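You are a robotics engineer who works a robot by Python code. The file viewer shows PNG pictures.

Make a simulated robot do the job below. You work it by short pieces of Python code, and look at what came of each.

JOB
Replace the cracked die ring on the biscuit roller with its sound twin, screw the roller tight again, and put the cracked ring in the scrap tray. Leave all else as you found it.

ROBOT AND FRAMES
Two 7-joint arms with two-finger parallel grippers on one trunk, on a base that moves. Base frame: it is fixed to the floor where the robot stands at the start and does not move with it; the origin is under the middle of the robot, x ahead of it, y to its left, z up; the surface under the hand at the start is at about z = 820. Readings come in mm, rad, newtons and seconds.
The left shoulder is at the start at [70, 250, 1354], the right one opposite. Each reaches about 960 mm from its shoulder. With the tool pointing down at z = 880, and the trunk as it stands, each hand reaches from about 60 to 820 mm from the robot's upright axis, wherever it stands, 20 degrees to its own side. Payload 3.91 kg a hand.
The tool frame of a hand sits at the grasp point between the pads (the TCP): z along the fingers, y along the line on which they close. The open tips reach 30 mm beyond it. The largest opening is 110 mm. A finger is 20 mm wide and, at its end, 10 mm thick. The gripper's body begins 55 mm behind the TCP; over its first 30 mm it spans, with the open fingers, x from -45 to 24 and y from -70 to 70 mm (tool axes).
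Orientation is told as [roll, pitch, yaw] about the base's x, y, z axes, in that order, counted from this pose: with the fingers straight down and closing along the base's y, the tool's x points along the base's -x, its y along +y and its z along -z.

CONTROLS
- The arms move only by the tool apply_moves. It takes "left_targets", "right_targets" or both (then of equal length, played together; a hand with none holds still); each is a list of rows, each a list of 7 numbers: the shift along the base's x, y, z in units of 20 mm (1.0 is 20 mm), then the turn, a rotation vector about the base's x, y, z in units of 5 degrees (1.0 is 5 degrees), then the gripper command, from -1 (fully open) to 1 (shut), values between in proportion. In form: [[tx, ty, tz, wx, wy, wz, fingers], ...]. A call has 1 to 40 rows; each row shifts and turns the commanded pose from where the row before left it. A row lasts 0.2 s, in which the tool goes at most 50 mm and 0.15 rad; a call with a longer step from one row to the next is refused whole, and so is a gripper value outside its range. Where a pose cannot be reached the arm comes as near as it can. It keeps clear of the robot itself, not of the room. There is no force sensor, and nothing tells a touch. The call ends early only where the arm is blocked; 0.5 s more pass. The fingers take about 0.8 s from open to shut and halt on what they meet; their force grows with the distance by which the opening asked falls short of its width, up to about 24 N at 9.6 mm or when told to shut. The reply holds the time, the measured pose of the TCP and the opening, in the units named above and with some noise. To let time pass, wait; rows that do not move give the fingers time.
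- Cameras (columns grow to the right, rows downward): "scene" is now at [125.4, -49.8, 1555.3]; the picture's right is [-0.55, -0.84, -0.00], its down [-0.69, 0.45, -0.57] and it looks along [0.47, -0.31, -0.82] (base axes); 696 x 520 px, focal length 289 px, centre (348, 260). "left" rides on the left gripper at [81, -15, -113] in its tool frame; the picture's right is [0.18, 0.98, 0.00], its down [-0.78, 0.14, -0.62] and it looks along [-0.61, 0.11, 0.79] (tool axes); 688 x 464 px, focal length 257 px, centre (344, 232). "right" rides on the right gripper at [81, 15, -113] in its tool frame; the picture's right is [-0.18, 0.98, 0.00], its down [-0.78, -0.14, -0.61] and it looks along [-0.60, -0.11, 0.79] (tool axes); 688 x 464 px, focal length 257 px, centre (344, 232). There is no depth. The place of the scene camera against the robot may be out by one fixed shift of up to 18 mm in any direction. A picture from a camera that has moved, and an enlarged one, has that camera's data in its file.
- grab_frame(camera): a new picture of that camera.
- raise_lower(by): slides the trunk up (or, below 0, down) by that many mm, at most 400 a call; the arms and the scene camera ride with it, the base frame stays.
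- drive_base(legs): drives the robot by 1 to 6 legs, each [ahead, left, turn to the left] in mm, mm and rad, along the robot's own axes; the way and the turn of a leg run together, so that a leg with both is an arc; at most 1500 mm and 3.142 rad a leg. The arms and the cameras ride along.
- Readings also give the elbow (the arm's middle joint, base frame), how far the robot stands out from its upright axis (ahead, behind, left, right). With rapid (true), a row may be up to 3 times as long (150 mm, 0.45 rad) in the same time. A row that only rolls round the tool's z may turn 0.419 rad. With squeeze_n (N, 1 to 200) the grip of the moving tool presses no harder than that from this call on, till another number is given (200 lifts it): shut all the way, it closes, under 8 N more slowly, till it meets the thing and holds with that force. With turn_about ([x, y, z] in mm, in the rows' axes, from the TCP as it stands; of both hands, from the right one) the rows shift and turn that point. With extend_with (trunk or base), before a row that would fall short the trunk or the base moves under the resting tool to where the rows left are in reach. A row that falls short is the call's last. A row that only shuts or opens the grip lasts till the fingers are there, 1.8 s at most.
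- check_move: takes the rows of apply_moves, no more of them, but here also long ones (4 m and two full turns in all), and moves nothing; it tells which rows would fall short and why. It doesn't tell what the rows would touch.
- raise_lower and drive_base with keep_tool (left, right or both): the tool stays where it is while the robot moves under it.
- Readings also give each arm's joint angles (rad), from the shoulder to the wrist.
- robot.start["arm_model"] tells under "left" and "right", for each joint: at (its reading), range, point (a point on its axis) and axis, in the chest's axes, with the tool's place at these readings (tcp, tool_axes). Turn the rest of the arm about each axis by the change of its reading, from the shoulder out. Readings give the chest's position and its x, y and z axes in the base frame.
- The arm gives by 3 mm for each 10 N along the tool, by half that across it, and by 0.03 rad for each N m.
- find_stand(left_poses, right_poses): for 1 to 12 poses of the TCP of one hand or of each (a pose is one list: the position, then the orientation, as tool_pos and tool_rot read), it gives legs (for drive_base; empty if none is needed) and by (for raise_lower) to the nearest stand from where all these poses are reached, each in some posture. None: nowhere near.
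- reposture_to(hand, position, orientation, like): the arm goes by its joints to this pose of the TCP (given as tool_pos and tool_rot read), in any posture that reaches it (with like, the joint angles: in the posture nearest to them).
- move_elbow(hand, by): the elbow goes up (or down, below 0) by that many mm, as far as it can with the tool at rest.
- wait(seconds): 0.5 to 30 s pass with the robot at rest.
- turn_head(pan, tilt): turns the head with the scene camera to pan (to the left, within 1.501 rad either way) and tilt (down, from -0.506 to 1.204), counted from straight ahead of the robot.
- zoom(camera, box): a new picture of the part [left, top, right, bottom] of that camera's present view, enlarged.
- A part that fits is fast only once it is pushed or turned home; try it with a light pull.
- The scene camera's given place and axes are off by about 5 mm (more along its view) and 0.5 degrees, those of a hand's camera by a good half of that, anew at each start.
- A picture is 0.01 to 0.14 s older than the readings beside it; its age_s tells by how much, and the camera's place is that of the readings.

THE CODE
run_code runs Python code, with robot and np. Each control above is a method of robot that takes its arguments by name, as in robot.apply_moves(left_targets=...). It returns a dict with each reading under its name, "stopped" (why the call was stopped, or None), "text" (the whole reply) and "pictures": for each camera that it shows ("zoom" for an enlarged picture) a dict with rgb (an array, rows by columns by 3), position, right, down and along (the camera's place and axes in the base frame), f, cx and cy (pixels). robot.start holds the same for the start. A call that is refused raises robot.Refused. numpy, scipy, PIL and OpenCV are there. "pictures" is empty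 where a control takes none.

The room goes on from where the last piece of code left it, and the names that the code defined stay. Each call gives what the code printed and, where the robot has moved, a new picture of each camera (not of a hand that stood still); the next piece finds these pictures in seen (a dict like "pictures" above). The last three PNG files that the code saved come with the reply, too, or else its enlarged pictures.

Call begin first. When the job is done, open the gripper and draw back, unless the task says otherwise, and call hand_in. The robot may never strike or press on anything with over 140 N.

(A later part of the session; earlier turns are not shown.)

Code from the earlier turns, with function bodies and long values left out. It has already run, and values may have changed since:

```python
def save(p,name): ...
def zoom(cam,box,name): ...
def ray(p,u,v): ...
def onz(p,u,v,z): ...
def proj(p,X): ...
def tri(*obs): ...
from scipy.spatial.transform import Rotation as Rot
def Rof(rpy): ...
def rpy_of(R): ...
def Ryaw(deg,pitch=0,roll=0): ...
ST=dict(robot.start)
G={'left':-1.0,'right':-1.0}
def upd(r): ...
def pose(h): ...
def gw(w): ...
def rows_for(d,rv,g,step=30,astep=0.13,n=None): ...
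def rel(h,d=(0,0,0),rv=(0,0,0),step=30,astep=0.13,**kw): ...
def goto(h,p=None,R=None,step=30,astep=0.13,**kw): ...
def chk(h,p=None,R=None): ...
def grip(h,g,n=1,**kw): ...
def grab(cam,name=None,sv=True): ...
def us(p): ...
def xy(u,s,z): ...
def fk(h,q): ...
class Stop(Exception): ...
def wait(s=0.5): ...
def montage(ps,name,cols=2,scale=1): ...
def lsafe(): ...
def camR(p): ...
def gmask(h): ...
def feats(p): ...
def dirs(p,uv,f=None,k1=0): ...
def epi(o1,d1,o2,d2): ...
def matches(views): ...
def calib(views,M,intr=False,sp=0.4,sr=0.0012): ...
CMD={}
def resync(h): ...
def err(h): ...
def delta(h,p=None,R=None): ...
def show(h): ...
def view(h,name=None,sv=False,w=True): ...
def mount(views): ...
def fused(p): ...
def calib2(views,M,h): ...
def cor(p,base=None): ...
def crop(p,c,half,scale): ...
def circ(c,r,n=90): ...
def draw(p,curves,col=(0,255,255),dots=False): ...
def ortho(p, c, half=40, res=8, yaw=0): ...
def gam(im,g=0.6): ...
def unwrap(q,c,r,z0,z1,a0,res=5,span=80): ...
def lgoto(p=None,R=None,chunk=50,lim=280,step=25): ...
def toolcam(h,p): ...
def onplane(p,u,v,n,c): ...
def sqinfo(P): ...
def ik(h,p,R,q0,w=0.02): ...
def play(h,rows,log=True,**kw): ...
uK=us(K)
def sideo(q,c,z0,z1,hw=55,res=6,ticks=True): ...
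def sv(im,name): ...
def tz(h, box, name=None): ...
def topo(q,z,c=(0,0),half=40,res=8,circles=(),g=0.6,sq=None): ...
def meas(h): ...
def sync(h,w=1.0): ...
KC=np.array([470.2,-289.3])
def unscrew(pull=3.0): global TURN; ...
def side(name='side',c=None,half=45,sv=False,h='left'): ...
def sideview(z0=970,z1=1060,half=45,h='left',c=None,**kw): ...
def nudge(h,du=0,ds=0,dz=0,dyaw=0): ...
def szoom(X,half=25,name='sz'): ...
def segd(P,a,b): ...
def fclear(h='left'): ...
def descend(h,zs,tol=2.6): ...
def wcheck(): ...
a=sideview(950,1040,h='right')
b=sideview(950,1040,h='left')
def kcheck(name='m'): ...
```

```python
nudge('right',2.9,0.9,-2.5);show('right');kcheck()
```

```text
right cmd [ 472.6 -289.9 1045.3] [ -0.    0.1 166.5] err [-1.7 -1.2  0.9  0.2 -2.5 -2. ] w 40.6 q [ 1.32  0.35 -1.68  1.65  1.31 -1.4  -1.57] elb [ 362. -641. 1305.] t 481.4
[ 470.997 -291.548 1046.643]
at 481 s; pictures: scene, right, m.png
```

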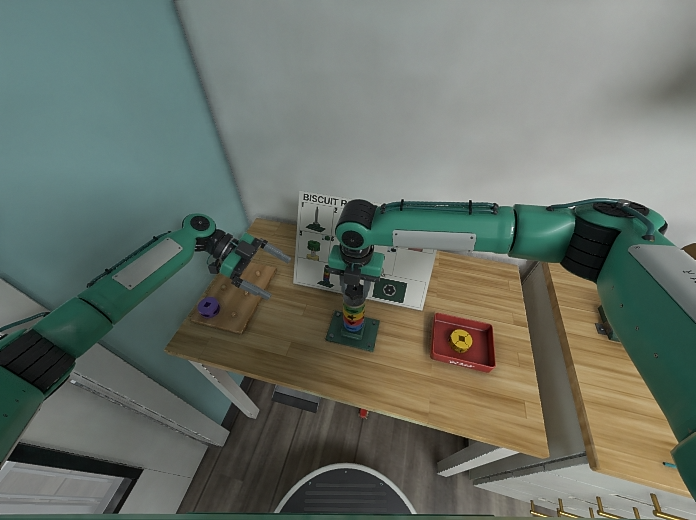

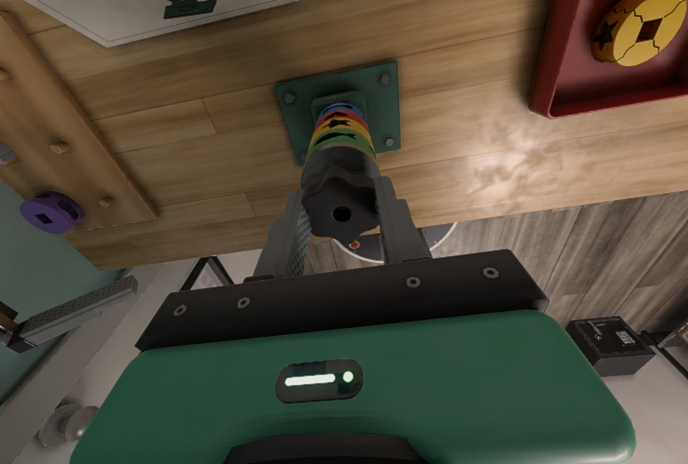

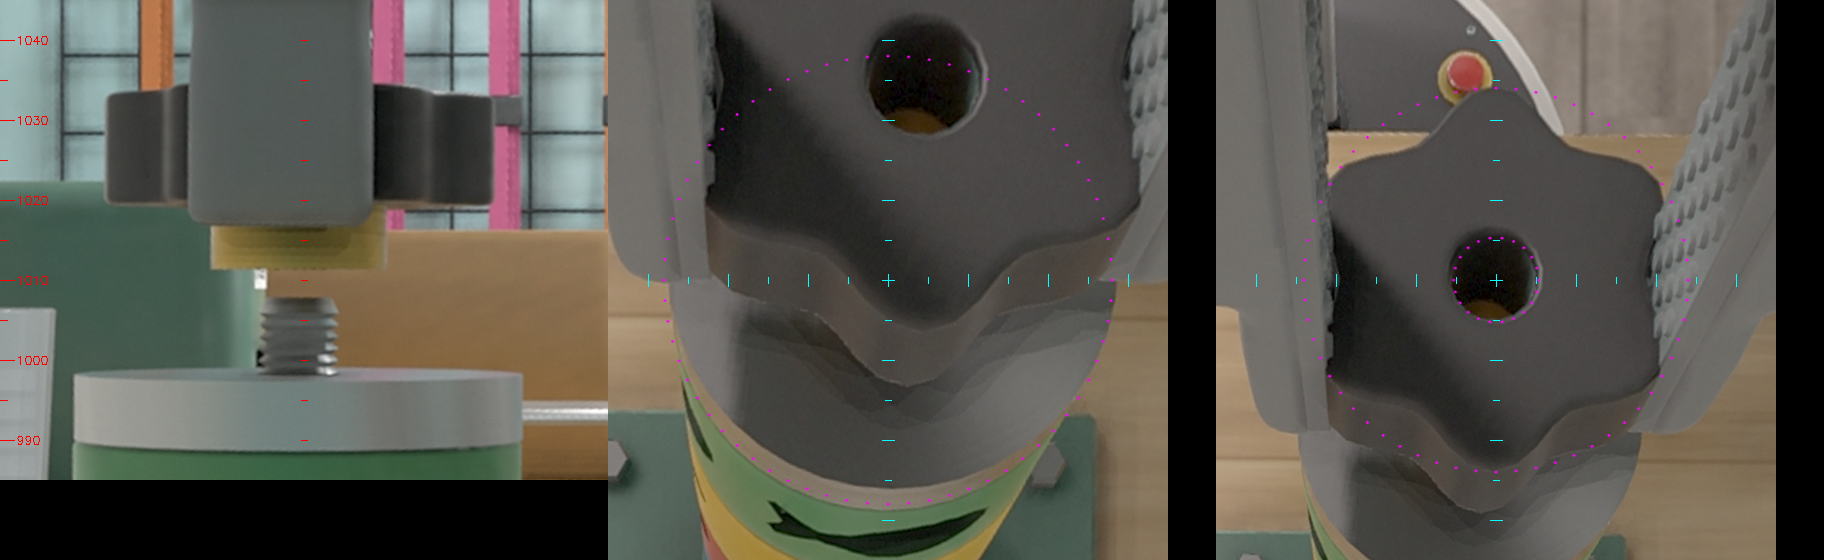

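```python
nudge('right',0,0.2,0)
descend('right',[1042.5,1040.5,1039,1037.5,1036],tol=3.2);show('right');kcheck()
```

```text
1042.5 [ 472.7 -290.6 1042.8] 0.3
1040.5 [ 471.7 -290.8 1040.5] -0.0
1039 [ 471.6 -290.3 1039.7] 0.7
1037.5 [ 471.8 -291.1 1039.2] 1.7
1036 [ 471.8 -291.1 1039.2] 3.2
lag
right cmd [ 472.6 -289.7 1036. ] [ -0.    0.1 166.5] err [-0.9 -1.8  3.1  0.7 -0.6 -2. ] w 40.6 q [ 1.31  0.35 -1.68  1.64  1.31 -1.39 -1.58] elb [ 361. -641. 1299.] t 485.2
[ 471.824 -291.131 1039.221]
at 485 s; pictures: scene, right, m.png
```

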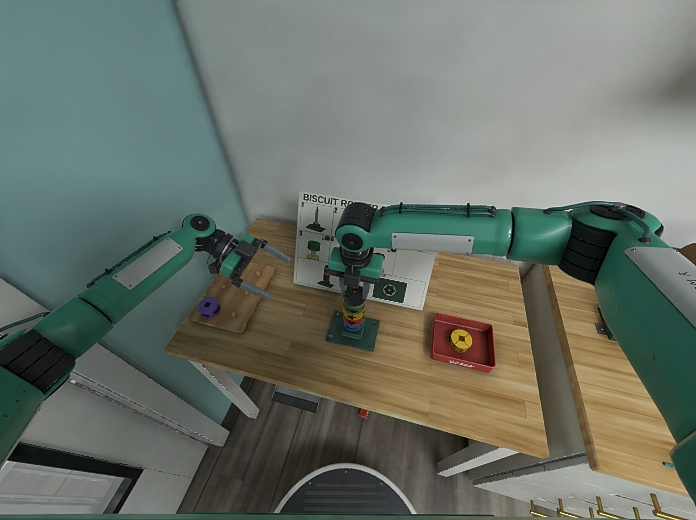

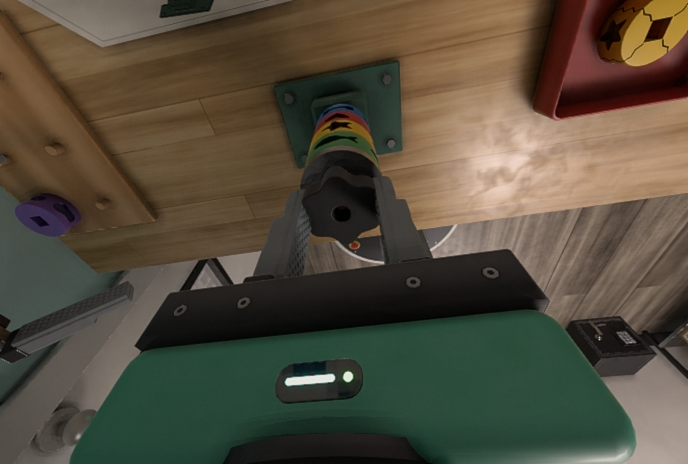

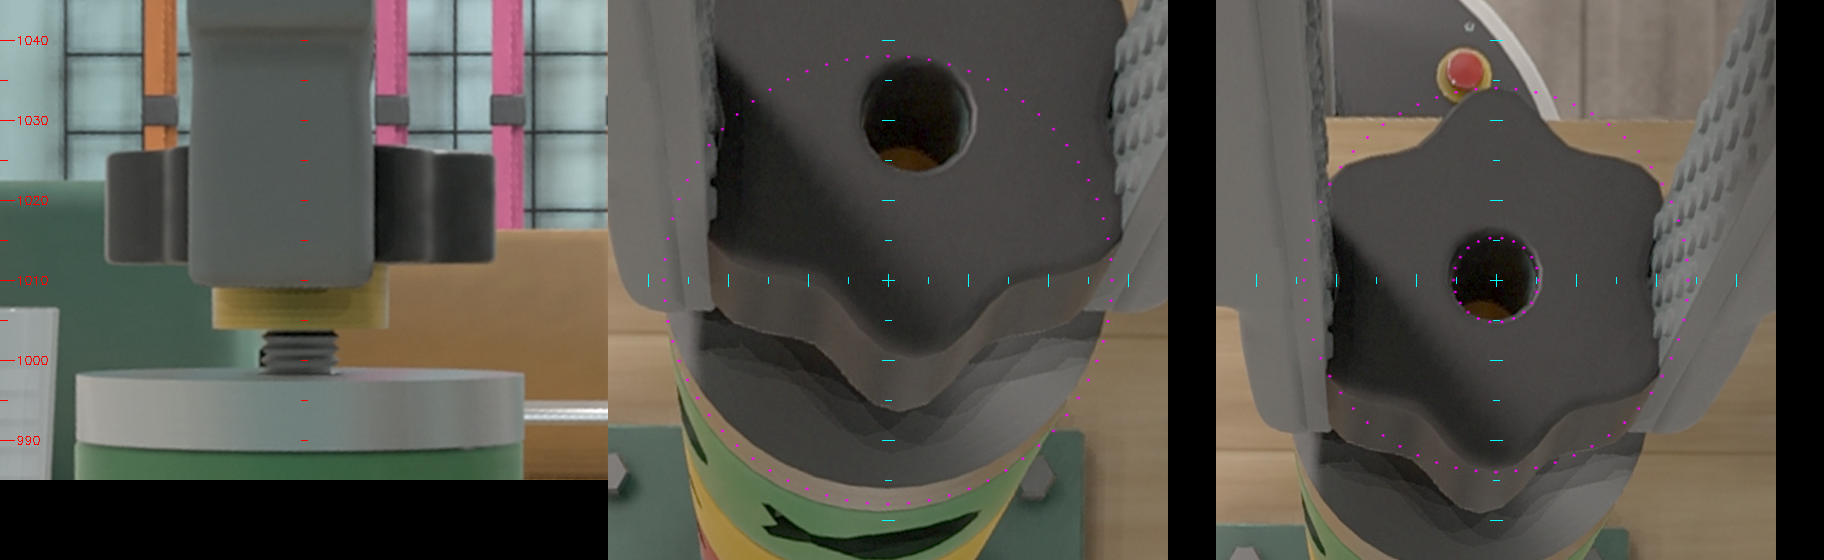

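```python
def turn(deg,dz=0,off=0.0,astep=0.13):
    n=int(np.ceil(abs(np.radians(deg))/astep));R=CMD['right'][1];o=-R[:,0]*off;rows=[]
    for i in range(n):
        a=np.radians(deg)/n;o2=Rot.from_rotvec([0,0,a]).apply(o);d=o-o2+[0,0,dz/n];o=o2
        rows+=rows_for(d,[0,0,a],G['right'],n=1)
    return play('right',rows)
rel('right',[0,0,1.0])
def ksv(): return sideview(985,1045,h='left',half=32,hw=38,res=8)
ims=[];TIN=0
for i in range(4):
    turn(-60,-0.25,1.8);TIN+=60;show('right')
    if i in(1,3): ims.append(ksv())
q=tz('right',[250,110,440,270])
montage(ims+[topo(q,-13,circles=(5.3,24),half=35)],'m',3)
```

```text
right cmd [ 471.4 -291.  1036.7] [ -0.    0.1 106.5] err [ 0.1 -0.6  1.2 -1.1 -1.2 -0.8] w 40.6 q [ 1.25  0.36 -1.6   1.64  1.25 -1.45 -0.55] elb [ 355. -645. 1279.] t 487.7
right cmd [ 469.6 -290.6 1036.5] [-0.   0.1 46.5] err [-0.5 -1.1  2.3 -0.1 -1.  -0.6] w 40.6 q [ 1.16  0.35 -1.49  1.65  1.18 -1.54  0.47] elb [ 343. -642. 1251.] t 489.9
right cmd [ 469.1 -288.8 1036.2] [ -0.    0.1 -13.5] err [-0.  -1.4  2.8 -3.1 -0.9 -2.4] w 40.6 q [ 1.08  0.34 -1.37  1.64  1.11 -1.62  1.48] elb [ 329. -635. 1221.] t 492.0
right cmd [ 470.4 -287.5 1036. ] [ -0.    0.1 -73.5] err [ 0.2 -0.7  1.7 -2.   4.4 -4.2] w 40.6 q [ 0.96  0.3  -1.22  1.64  1.   -1.72  2.47] elb [ 315. -623. 1185.] t 494.1
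at 494 s; pictures: scene, right, m.png
```

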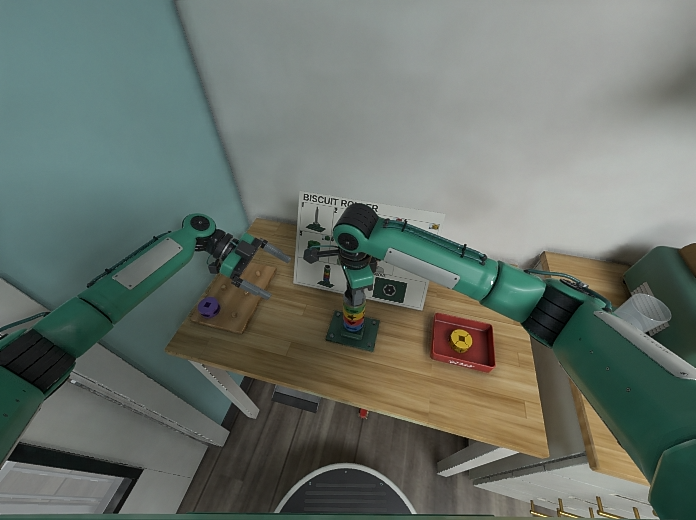

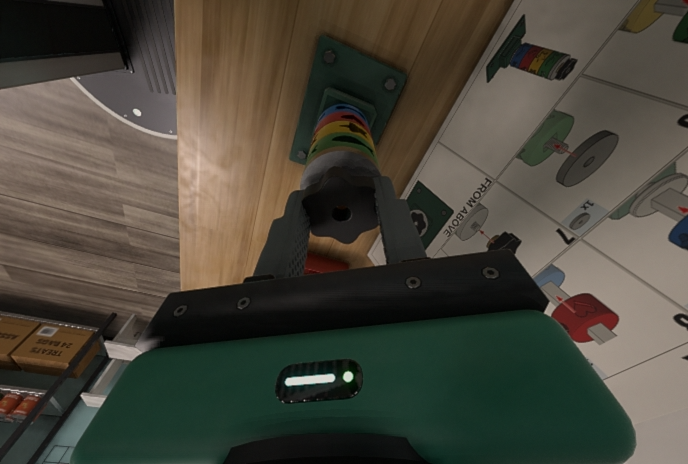

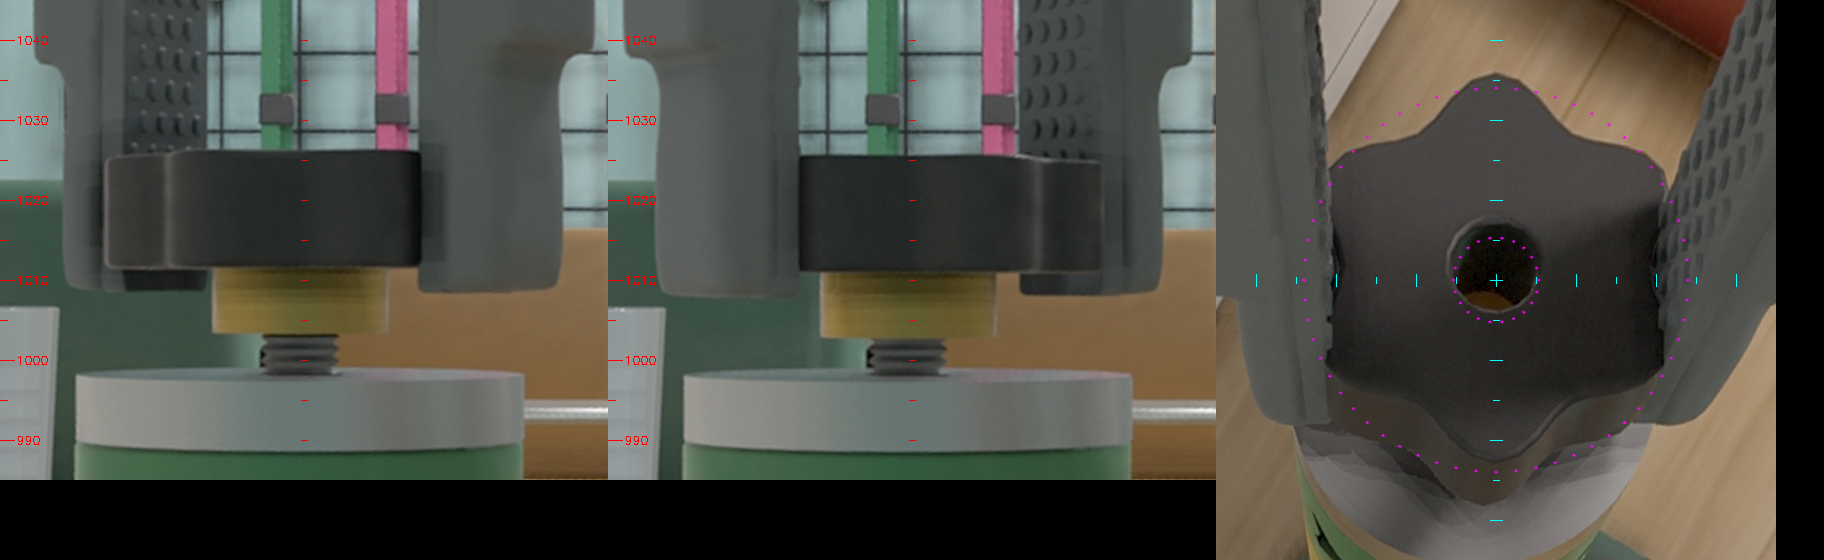

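```python
rel('right',[0,0,4.5]);show('right');a=ksv();rel('right',[0,0,-3]);show('right')
def regrip(yaw=166.5):
    grip('right',gw(64));sync('right',0.5)
    y=np.degrees(rpy_of(CMD['right'][1])[2]);d=(yaw-y)%360
    rel('right',[0,0,0],[0,0,np.radians(d)],astep=0.2);sync('right',0.6)
    goto('right',[KC[0],KC[1],1032.3+max(0,5.7-TIN/240.)],Ryaw(yaw))
    grip('right',1.0);show('right')
if err('right')[2]<2:
    ims=[a]
    for k in range(2):
        regrip();turn(-240,-1.0,astep=0.16);TIN+=240;show('right');ims.append(ksv())
    montage(ims,'m',3)
```

```text
right cmd [ 470.4 -287.5 1040.5] [ -0.    0.1 -73.5] err [ 0.2 -0.7 -2.8 -2.   4.4 -4.2] w 40.6 q [ 0.96  0.3  -1.22  1.64  1.   -1.73  2.48] elb [ 309. -625. 1183.] t 494.5
right cmd [ 470.4 -287.5 1037.5] [ -0.    0.1 -73.5] err [ 0.2 -0.7  0.2 -2.   4.4 -4.2] w 40.6 q [ 0.96  0.31 -1.22  1.64  1.   -1.72  2.47] elb [ 309. -625. 1183.] t 495.0
right cmd [ 470.2 -289.3 1037. ] [  0.    0.  166.5] err [-0.1 -1.   1.  -3.4  2.9  0. ] w 40.7 q [ 1.31  0.35 -1.68  1.64  1.31 -1.4  -1.57] elb [ 359. -638. 1299.] t 502.0
right cmd [ 470.2 -289.3 1036. ] [  0.   -0.  -73.5] err [ 0.7 -0.8  1.4  0.8 -2.9 -2.2] w 40.7 q [ 0.96  0.31 -1.22  1.64  0.99 -1.72  2.47] elb [ 310. -628. 1185.] t 507.8
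right cmd [ 470.2 -289.3 1036. ] [  0.    0.  166.5] err [ 0.2 -0.1 -1.5  3.7 -1.9  0. ] w 40.3 q [ 1.31  0.35 -1.69  1.64  1.31 -1.38 -1.57] elb [ 359. -643. 1302.] t 514.2
right cmd [ 470.2 -289.3 1035. ] [  0.   -0.  -73.5] err [ 0.9  0.7  0.5 -0.8  2.9 -7.2] w 40.3 q [ 0.96  0.31 -1.23  1.64  0.99 -1.72  2.48] elb [ 313. -622. 1182.] t 520.0
at 520 s; pictures: scene, m.png
```

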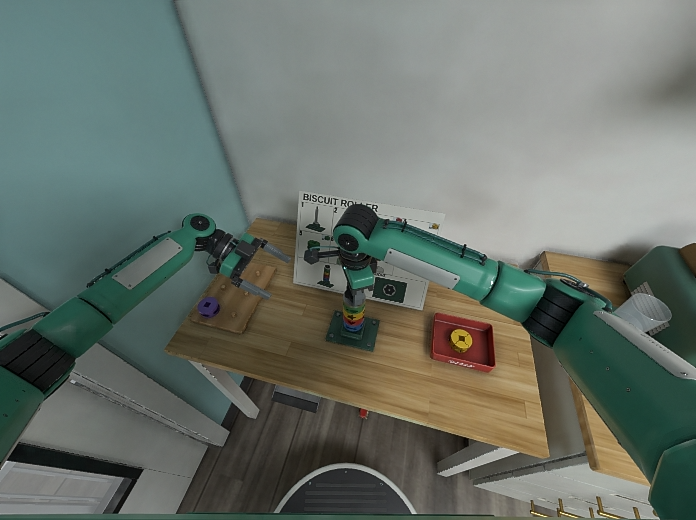

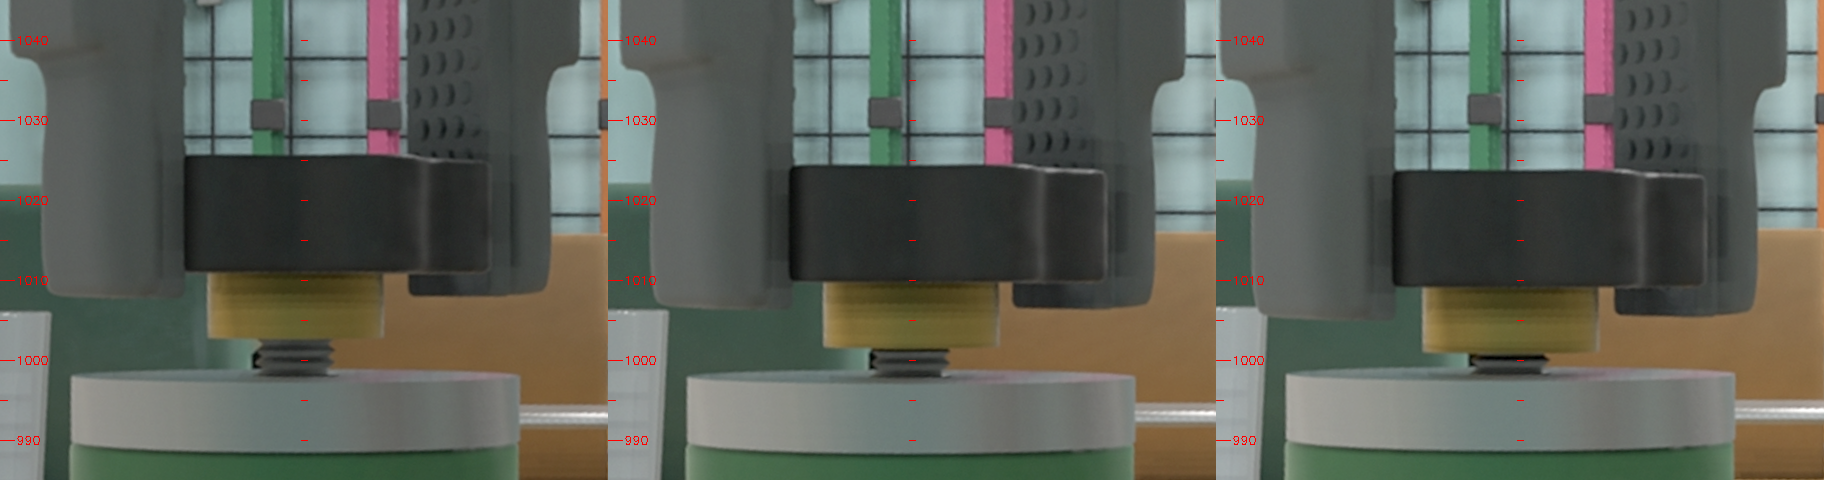

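```python
regrip();turn(-240,-1.0,astep=0.16);TIN+=240;show('right');ims=[ksv()]
regrip()
for i in range(6):
    turn(-40,-0.167);TIN+=40;show('right')
    if err('right')[5]>18 or ST['right_width']>41.5: break
ims.append(ksv());montage(ims,'m',2);print(TIN)
```

```text
right cmd [ 470.2 -289.3 1035. ] [  0.    0.  166.5] err [ 0.5 -1.1 -1.   3.7 -6.  -3. ] w 40.7 q [ 1.31  0.35 -1.69  1.65  1.3  -1.38 -1.57] elb [ 361. -639. 1300.] t 526.7
right cmd [ 470.2 -289.3 1034. ] [  0.    0.  -73.5] err [ 0.5 -1.2 -0.1  0.9  7.6 -3.2] w 40.7 q [ 0.97  0.31 -1.24  1.64  1.   -1.71  2.47] elb [ 312. -626. 1184.] t 532.5
right cmd [ 470.2 -289.3 1034. ] [  0.    0.  166.5] err [ 0.4 -1.4 -1.3 -0.7  1.2  1. ] w 40.5 q [ 1.32  0.35 -1.7   1.63  1.32 -1.37 -1.57] elb [ 361. -638. 1303.] t 539.5
right cmd [ 470.2 -289.3 1033.8] [ -0.    0.  126.5] err [ 0.8  0.3 -0.3  2.2  0.4 -4.8] w 40.5 q [ 1.28  0.35 -1.65  1.64  1.28 -1.41 -0.88] elb [ 357. -637. 1288.] t 541.2
right cmd [ 470.2 -289.3 1033.7] [ 0.   0.  86.5] err [ 0.7  0.2 -0.4  1.  -0.1  1.3] w 40.5 q [ 1.22  0.35 -1.58  1.64  1.23 -1.47 -0.21] elb [ 349. -644. 1272.] t 542.7
right cmd [ 470.2 -289.3 1033.5] [ 0.   0.  46.5] err [ 0.6  0.3 -0.3  0.7 -0.7 -6.6] w 40.5 q [ 1.16  0.35 -1.5   1.64  1.18 -1.52  0.48] elb [ 344. -639. 1250.] t 544.2
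right cmd [ 470.2 -289.3 1033.3] [-0.   0.   6.5] err [ 0.6  0.4 -0.3  1.3 -2.9 -5.4] w 40.5 q [ 1.11  0.34 -1.42  1.64  1.13 -1.58  1.16] elb [ 335. -637. 1229.] t 545.7
right cmd [ 470.2 -289.3 1033.2] [  0.    0.  -33.5] err [ 0.4 -1.9  0.6 -0.8 -3.1 -0.3] w 40.5 q [ 1.05  0.34 -1.35  1.64  1.08 -1.63  1.82] elb [ 325. -638. 1211.] t 547.8
right cmd [ 470.2 -289.3 1033. ] [  0.   -0.  -73.5] err [ 0.5 -1.8  0.7 -4.4  0.8 -3.2] w 40.5 q [ 0.97  0.31 -1.25  1.64  1.   -1.7   2.48] elb [ 311. -626. 1187.] t 549.4
1200
at 549 s; pictures: scene, m.png
```

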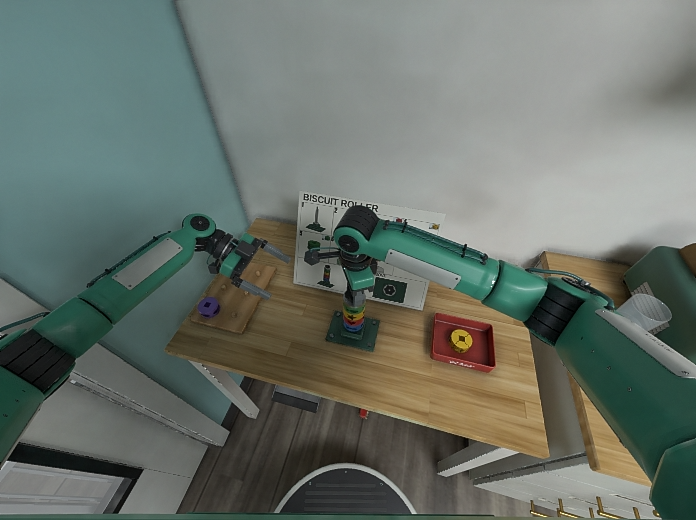

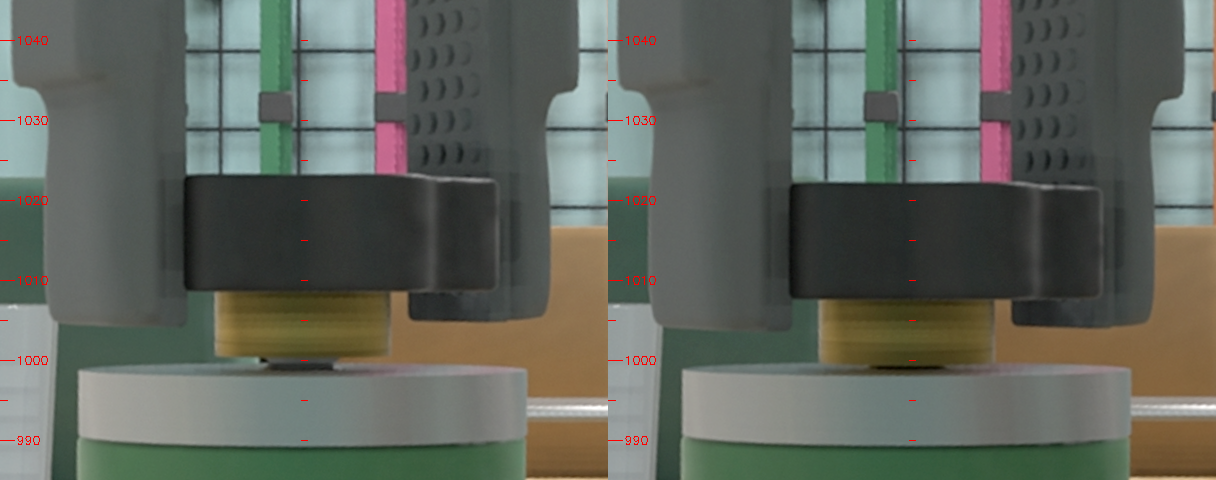

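```python
regrip();w0=ST['right_width']
steps=[40,30,20]+[10]*15
for s_ in steps:
    turn(-s_,-s_/240.,astep=0.09);TIN+=s_;e=err('right');print(TIN,e.round(1),ST['right_width'],ST['right_joint angles'][6])
    if e[5]>16 or ST['right_width']>w0+0.8: break
q=tz('right',[250,110,440,270]);show('right')
montage([ksv(),topo(q,-12,circles=(5.3,24),half=35)],'m',2)
```

```text
right cmd [ 470.2 -289.3 1033. ] [  0.    0.  166.5] err [-0.8  1.2 -1.7 -2.2 -0.5 -2. ] w 40.8 q [ 1.32  0.35 -1.71  1.64  1.31 -1.37 -1.57] elb [ 361. -636. 1305.] t 556.7
1240 [-1.1  0.5 -1.1 -0.6  0.8 -1.8] 40.8 -0.88
1270 [-0.6  0.6 -1.1 -0.1  1.  -4.2] 40.8 -0.37
1290 [ 0.1  0.1 -0.5 -0.   4.1 -6.2] 40.8 -0.023
1300 [ 0.2  0.1 -0.6  1.6  3.7 -1.6] 40.8 0.141
1310 [ 0.4  0.  -0.5  1.4  0.3 -4.1] 40.8 0.314
1320 [ 0.6 -0.2 -0.5  1.4  0.  -1.6] 40.8 0.48
1330 [ 2.4  0.2 -1.6  1.4 -0.2 -0. ] 40.8 0.648
1340 [ 2.5  0.  -1.5  2.2 -0.  -3.5] 40.8 0.815
1350 [ 2.5 -0.1 -1.6  1.9  0.6 -4. ] 40.8 0.983
1360 [ 2.6 -0.3 -1.5 -0.1  1.  -5.4] 40.8 1.155
1370 [ 0.7 -1.   0.2 -1.   0.1 -5.9] 40.8 1.325
1380 [ 0.6 -1.2  0.1 -1.2 -0.7 -5.4] 40.8 1.489
1390 [ 0.6 -1.3  0.2  2.2  0.1 -1.8] 40.8 1.656
1400 [ 0.5 -1.5  0.1  0.   0.  -5.3] 40.8 1.824
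1410 [ 0.9 -1.8  0.6  0.  -1.4 -0.8] 40.8 1.981
1420 [ 0.7 -1.9  0.6  0.   0.  -0.2] 40.8 2.145
1430 [ 0.6 -2.   0.6 -0.4 -1.3 -0.7] 40.8 2.311
1440 [ 0.4 -2.1  0.6 -1.6 -1.5  0.8] 40.8 2.473
right cmd [ 470.2 -289.3 1032. ] [  0.    0.  -73.5] err [ 0.4 -2.1  0.6 -1.6 -1.5  0.8] w 40.8 q [ 0.97  0.32 -1.25  1.64  1.   -1.7   2.47] elb [ 313. -626. 1189.] t 572.7
at 573 s; pictures: scene, m.png
```

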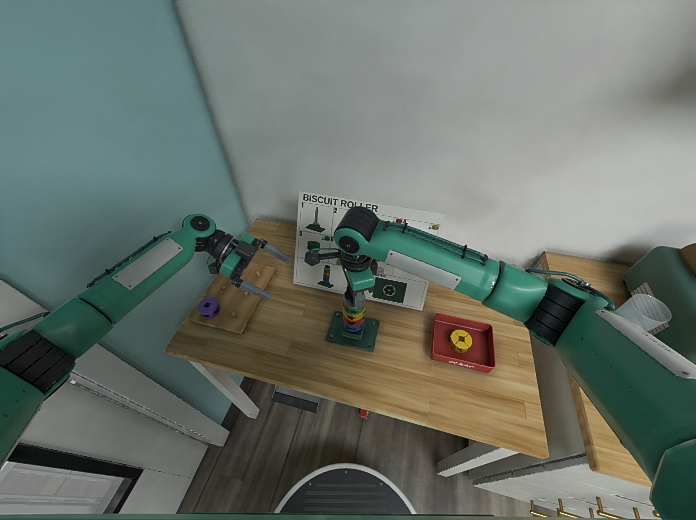

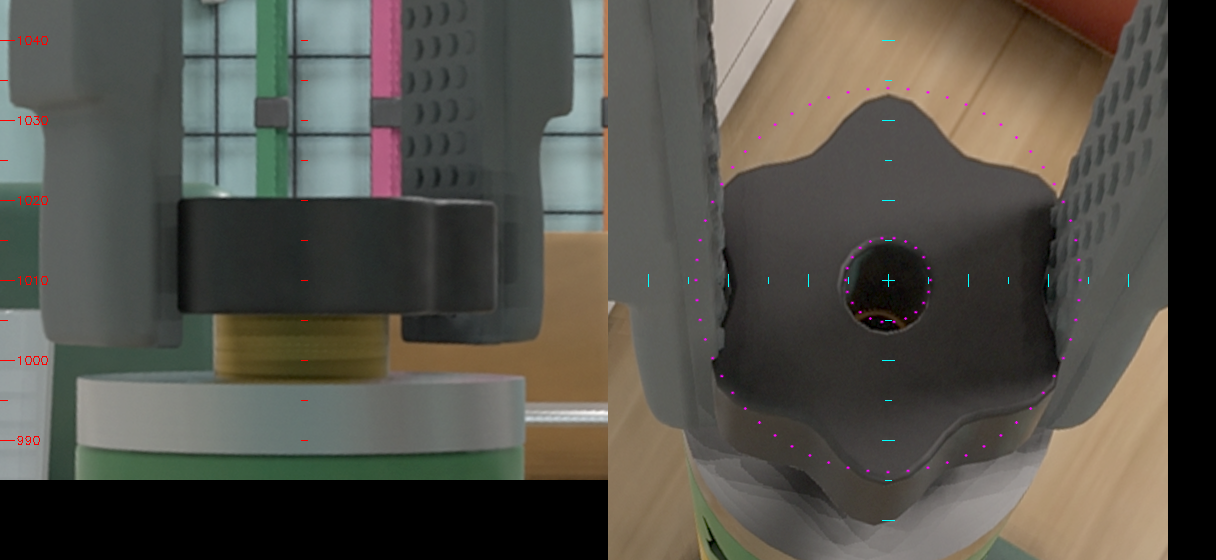

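```python
regrip(106.5);w0=ST['right_width'];e0=err('right')[5]
for s_ in [6]*24:
    turn(-s_,-s_/480.,astep=0.07);TIN+=s_;e=err('right');print(TIN,e.round(1),ST['right_width'],ST['right_joint angles'][6])
    if e[5]>18 or ST['right_width']>w0+0.8: break
q=tz('right',[250,110,440,270]);show('right')
montage([ksv(),topo(q,-12,circles=(5.3,24),half=35)],'m',2)
```

```text
right cmd [ 470.2 -289.3 1032.3] [  0.   -0.  106.5] err [ 0.  -0.5  0.1 -0.4 -2.2 -2.8] w 40.4 q [ 1.25  0.35 -1.61  1.64  1.25 -1.44 -0.54] elb [ 357. -641. 1280.] t 579.1
1446 [-0.1 -0.6  0.  -1.4 -3.3 -2.1] 40.4 -0.436
1452 [-0.2 -0.6  0.   0.3 -4.   0.7] 40.4 -0.333
1458 [-0.3 -0.6  0.  -2.1 -2.9  0.4] 40.4 -0.236
1464 [-0.4 -0.5  0.  -1.5 -3.8  3.1] 40.4 -0.134
1470 [-0.5 -0.5  0.1 -0.7 -2.9  2.8] 40.4 -0.031
1476 [-0.6 -0.5  0.1 -1.  -2.8 -0.5] 40.4 0.07
1482 [-0.2 -1.5 -0.4 -3.1 -1.9  7.3] 40.4 0.173
1488 [-0.2 -1.5 -0.4 -3.3 -1.5  8. ] 40.4 0.274
1494 [-0.3 -1.4 -0.4 -4.2 -0.6  4.7] 40.4 0.375
1500 [-0.4 -1.3 -0.4 -5.7 -0.2  4.4] 40.4 0.478
1506 [-0.5 -1.3 -0.5 -5.  -0.3  8.1] 40.4 0.576
1512 [-0.5 -1.2 -0.5 -6.4  0.4  4.9] 40.4 0.679
1518 [-0.6 -1.1 -0.4 -5.9  2.5  9.6] 40.4 0.773
1524 [-0.6 -1.  -0.4 -6.2  1.8  7.3] 40.4 0.876
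1530 [ 0.5 -1.8  1.2 -2.8  2.3  8. ] 40.4 0.977
1536 [ 0.5 -1.7  1.2 -5.7  3.   7.8] 40.4 1.075
1542 [ 0.5 -1.6  1.2 -4.6  6.6 20.5] 40.8 1.164
right cmd [ 470.2 -289.3 1032.1] [0.  0.  4.5] err [ 0.5 -1.6  1.2 -4.6  6.6 20.5] w 40.8 q [ 1.11  0.34 -1.43  1.63  1.13 -1.58  1.16] elb [ 334. -638. 1234.] t 591.6
at 592 s; pictures: scene, right, m.png
```

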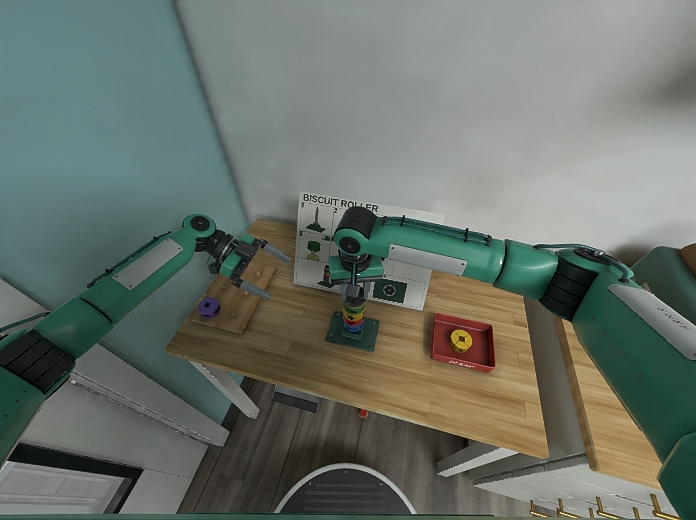

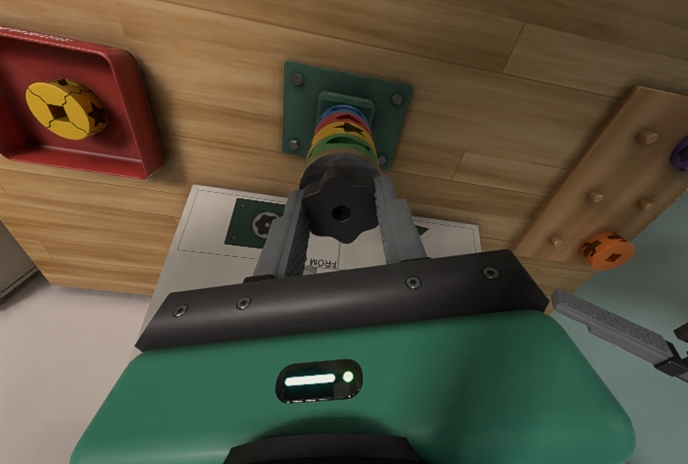

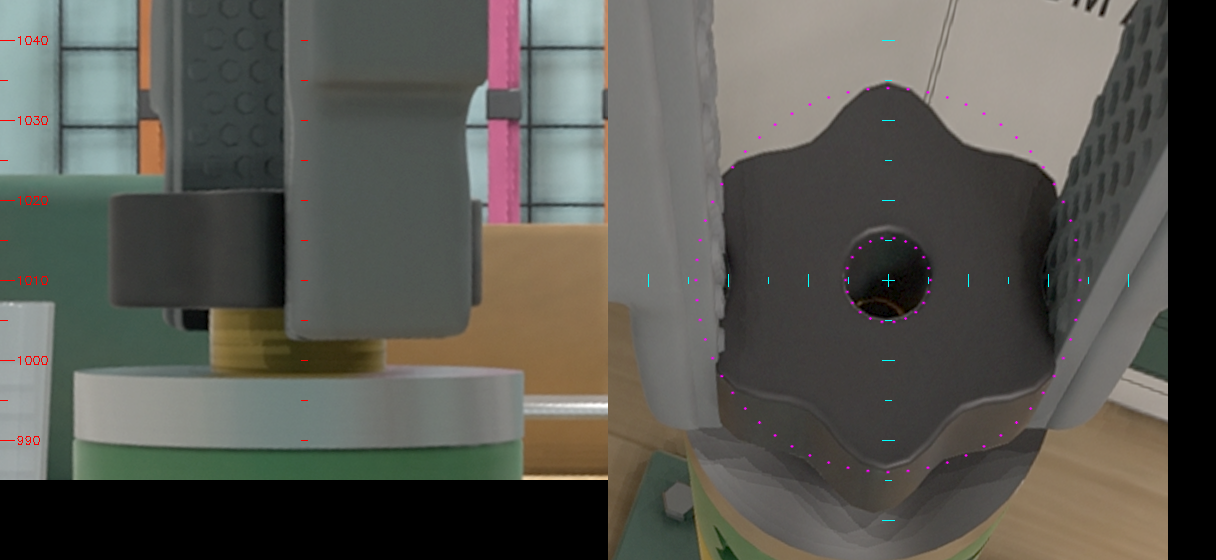

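```python
for s_ in [1.5,1.5]:
    turn(-s_,0,astep=0.05);TIN+=s_;e=err('right');print(TIN,e.round(1),ST['right_width'],ST['right_joint angles'][6])
    if e[5]>40 or ST['right_width']>42.5: break
q=tz('right',[250,110,440,270]);show('right')
montage([ksv(),topo(q,-12,circles=(5.3,24),half=35)],'m',2)
```

```text
1543.5 [ 0.8 -1.6  1.2 -4.5  6.7 29.7] 40.9 1.178
1545.0 [ 0.8 -1.6  1.4 -4.1  1.8 30.8] 41.3 1.204
right cmd [ 470.2 -289.3 1032.1] [0.  0.  1.5] err [ 0.8 -1.6  1.4 -4.1  1.8 30.8] w 41.3 q [ 1.1   0.34 -1.43  1.64  1.13 -1.58  1.2 ] elb [ 335. -637. 1232.] t 593.0
at 593 s; pictures: scene, m.png
```

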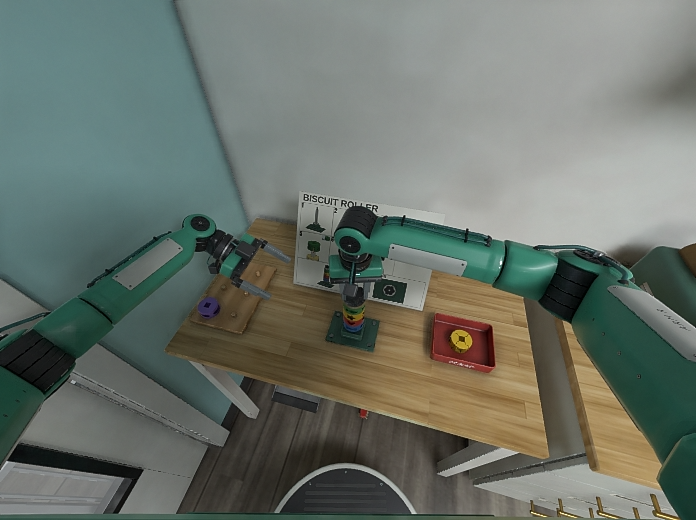

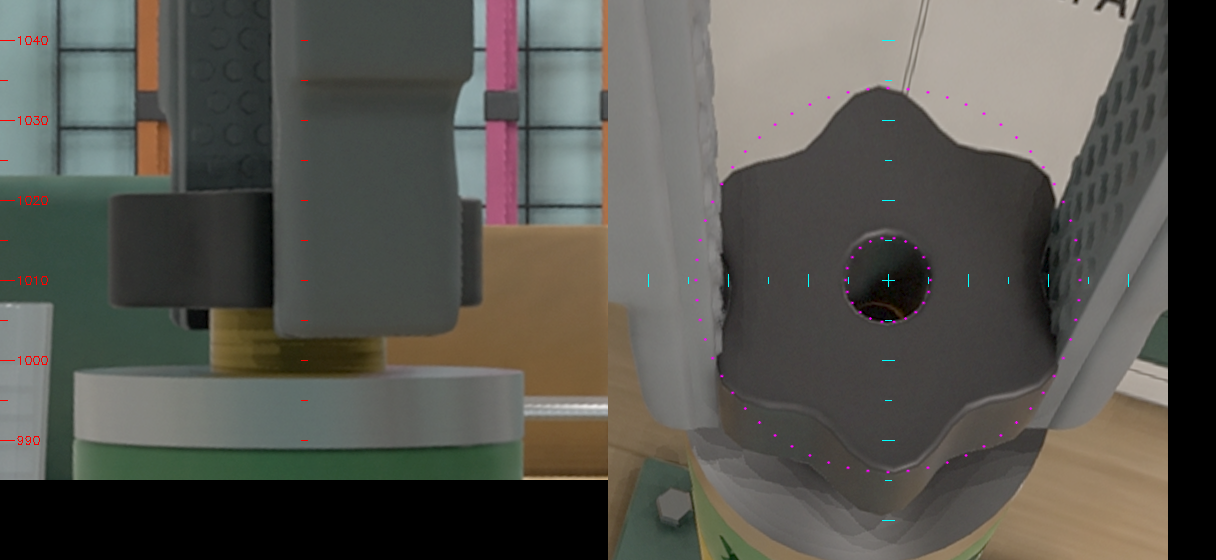

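```python
turn(1.3,0,astep=0.05)
grip('right',-1.0);sync('right',0.6)
rel('right',[0,0,80],step=12)
fr=view('right');zoom('right',[270,60,420,200],'f0')
goto('right',[400,-520,1170],Ryaw(0),step=25);show('right')
wait(1.0)
a=sideview(860,1035,h='left',half=75,hw=45,res=4);sv(a,'f1')
zoom('scene',[180,240,510,390],'f2')
```

```text
right cmd [ 400. -520. 1170.] [-0.  0.  0.] err [-0.7  0.4  0.   0.   3.  -2. ] w 109.6 q [ 1.18  0.97 -1.22  2.14  1.4  -1.7   1.12] elb [ 218. -842. 1315.] t 600.2
at 601 s; pictures: scene, right, f0.png, f1.png, f2.png
```

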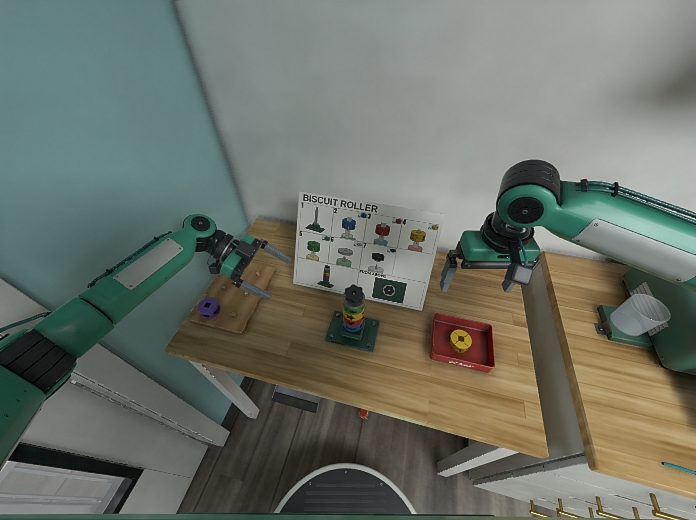

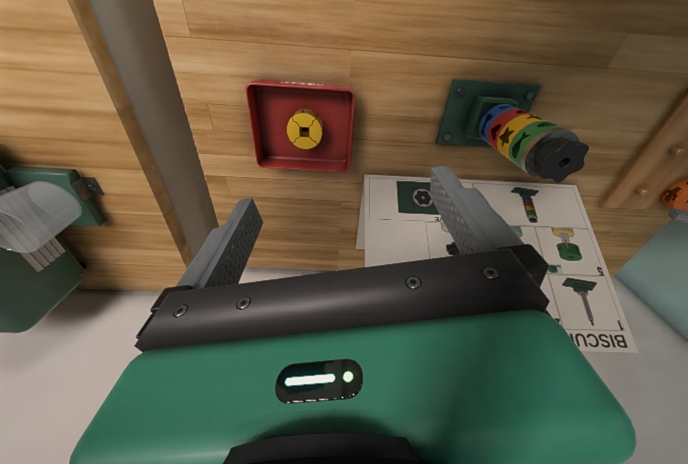

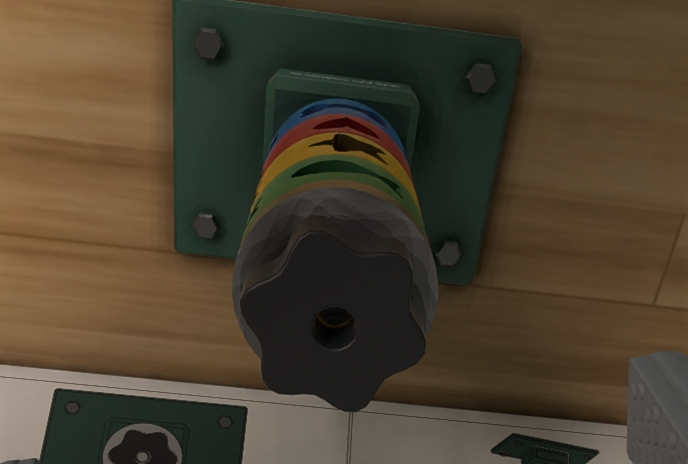

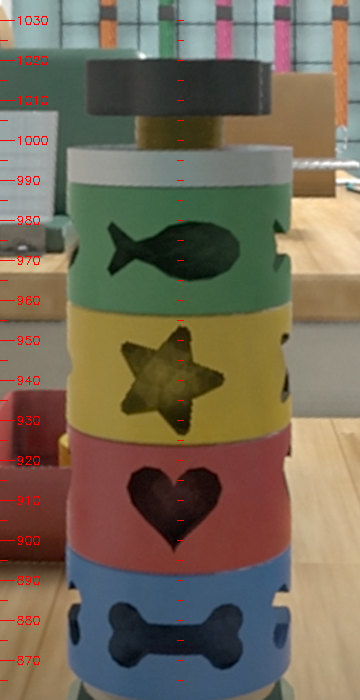

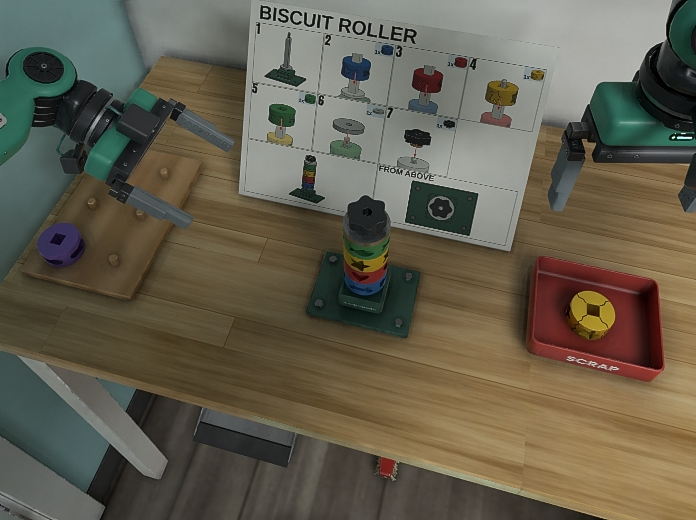

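Request:
hand_in()

```text
Handed in.
```

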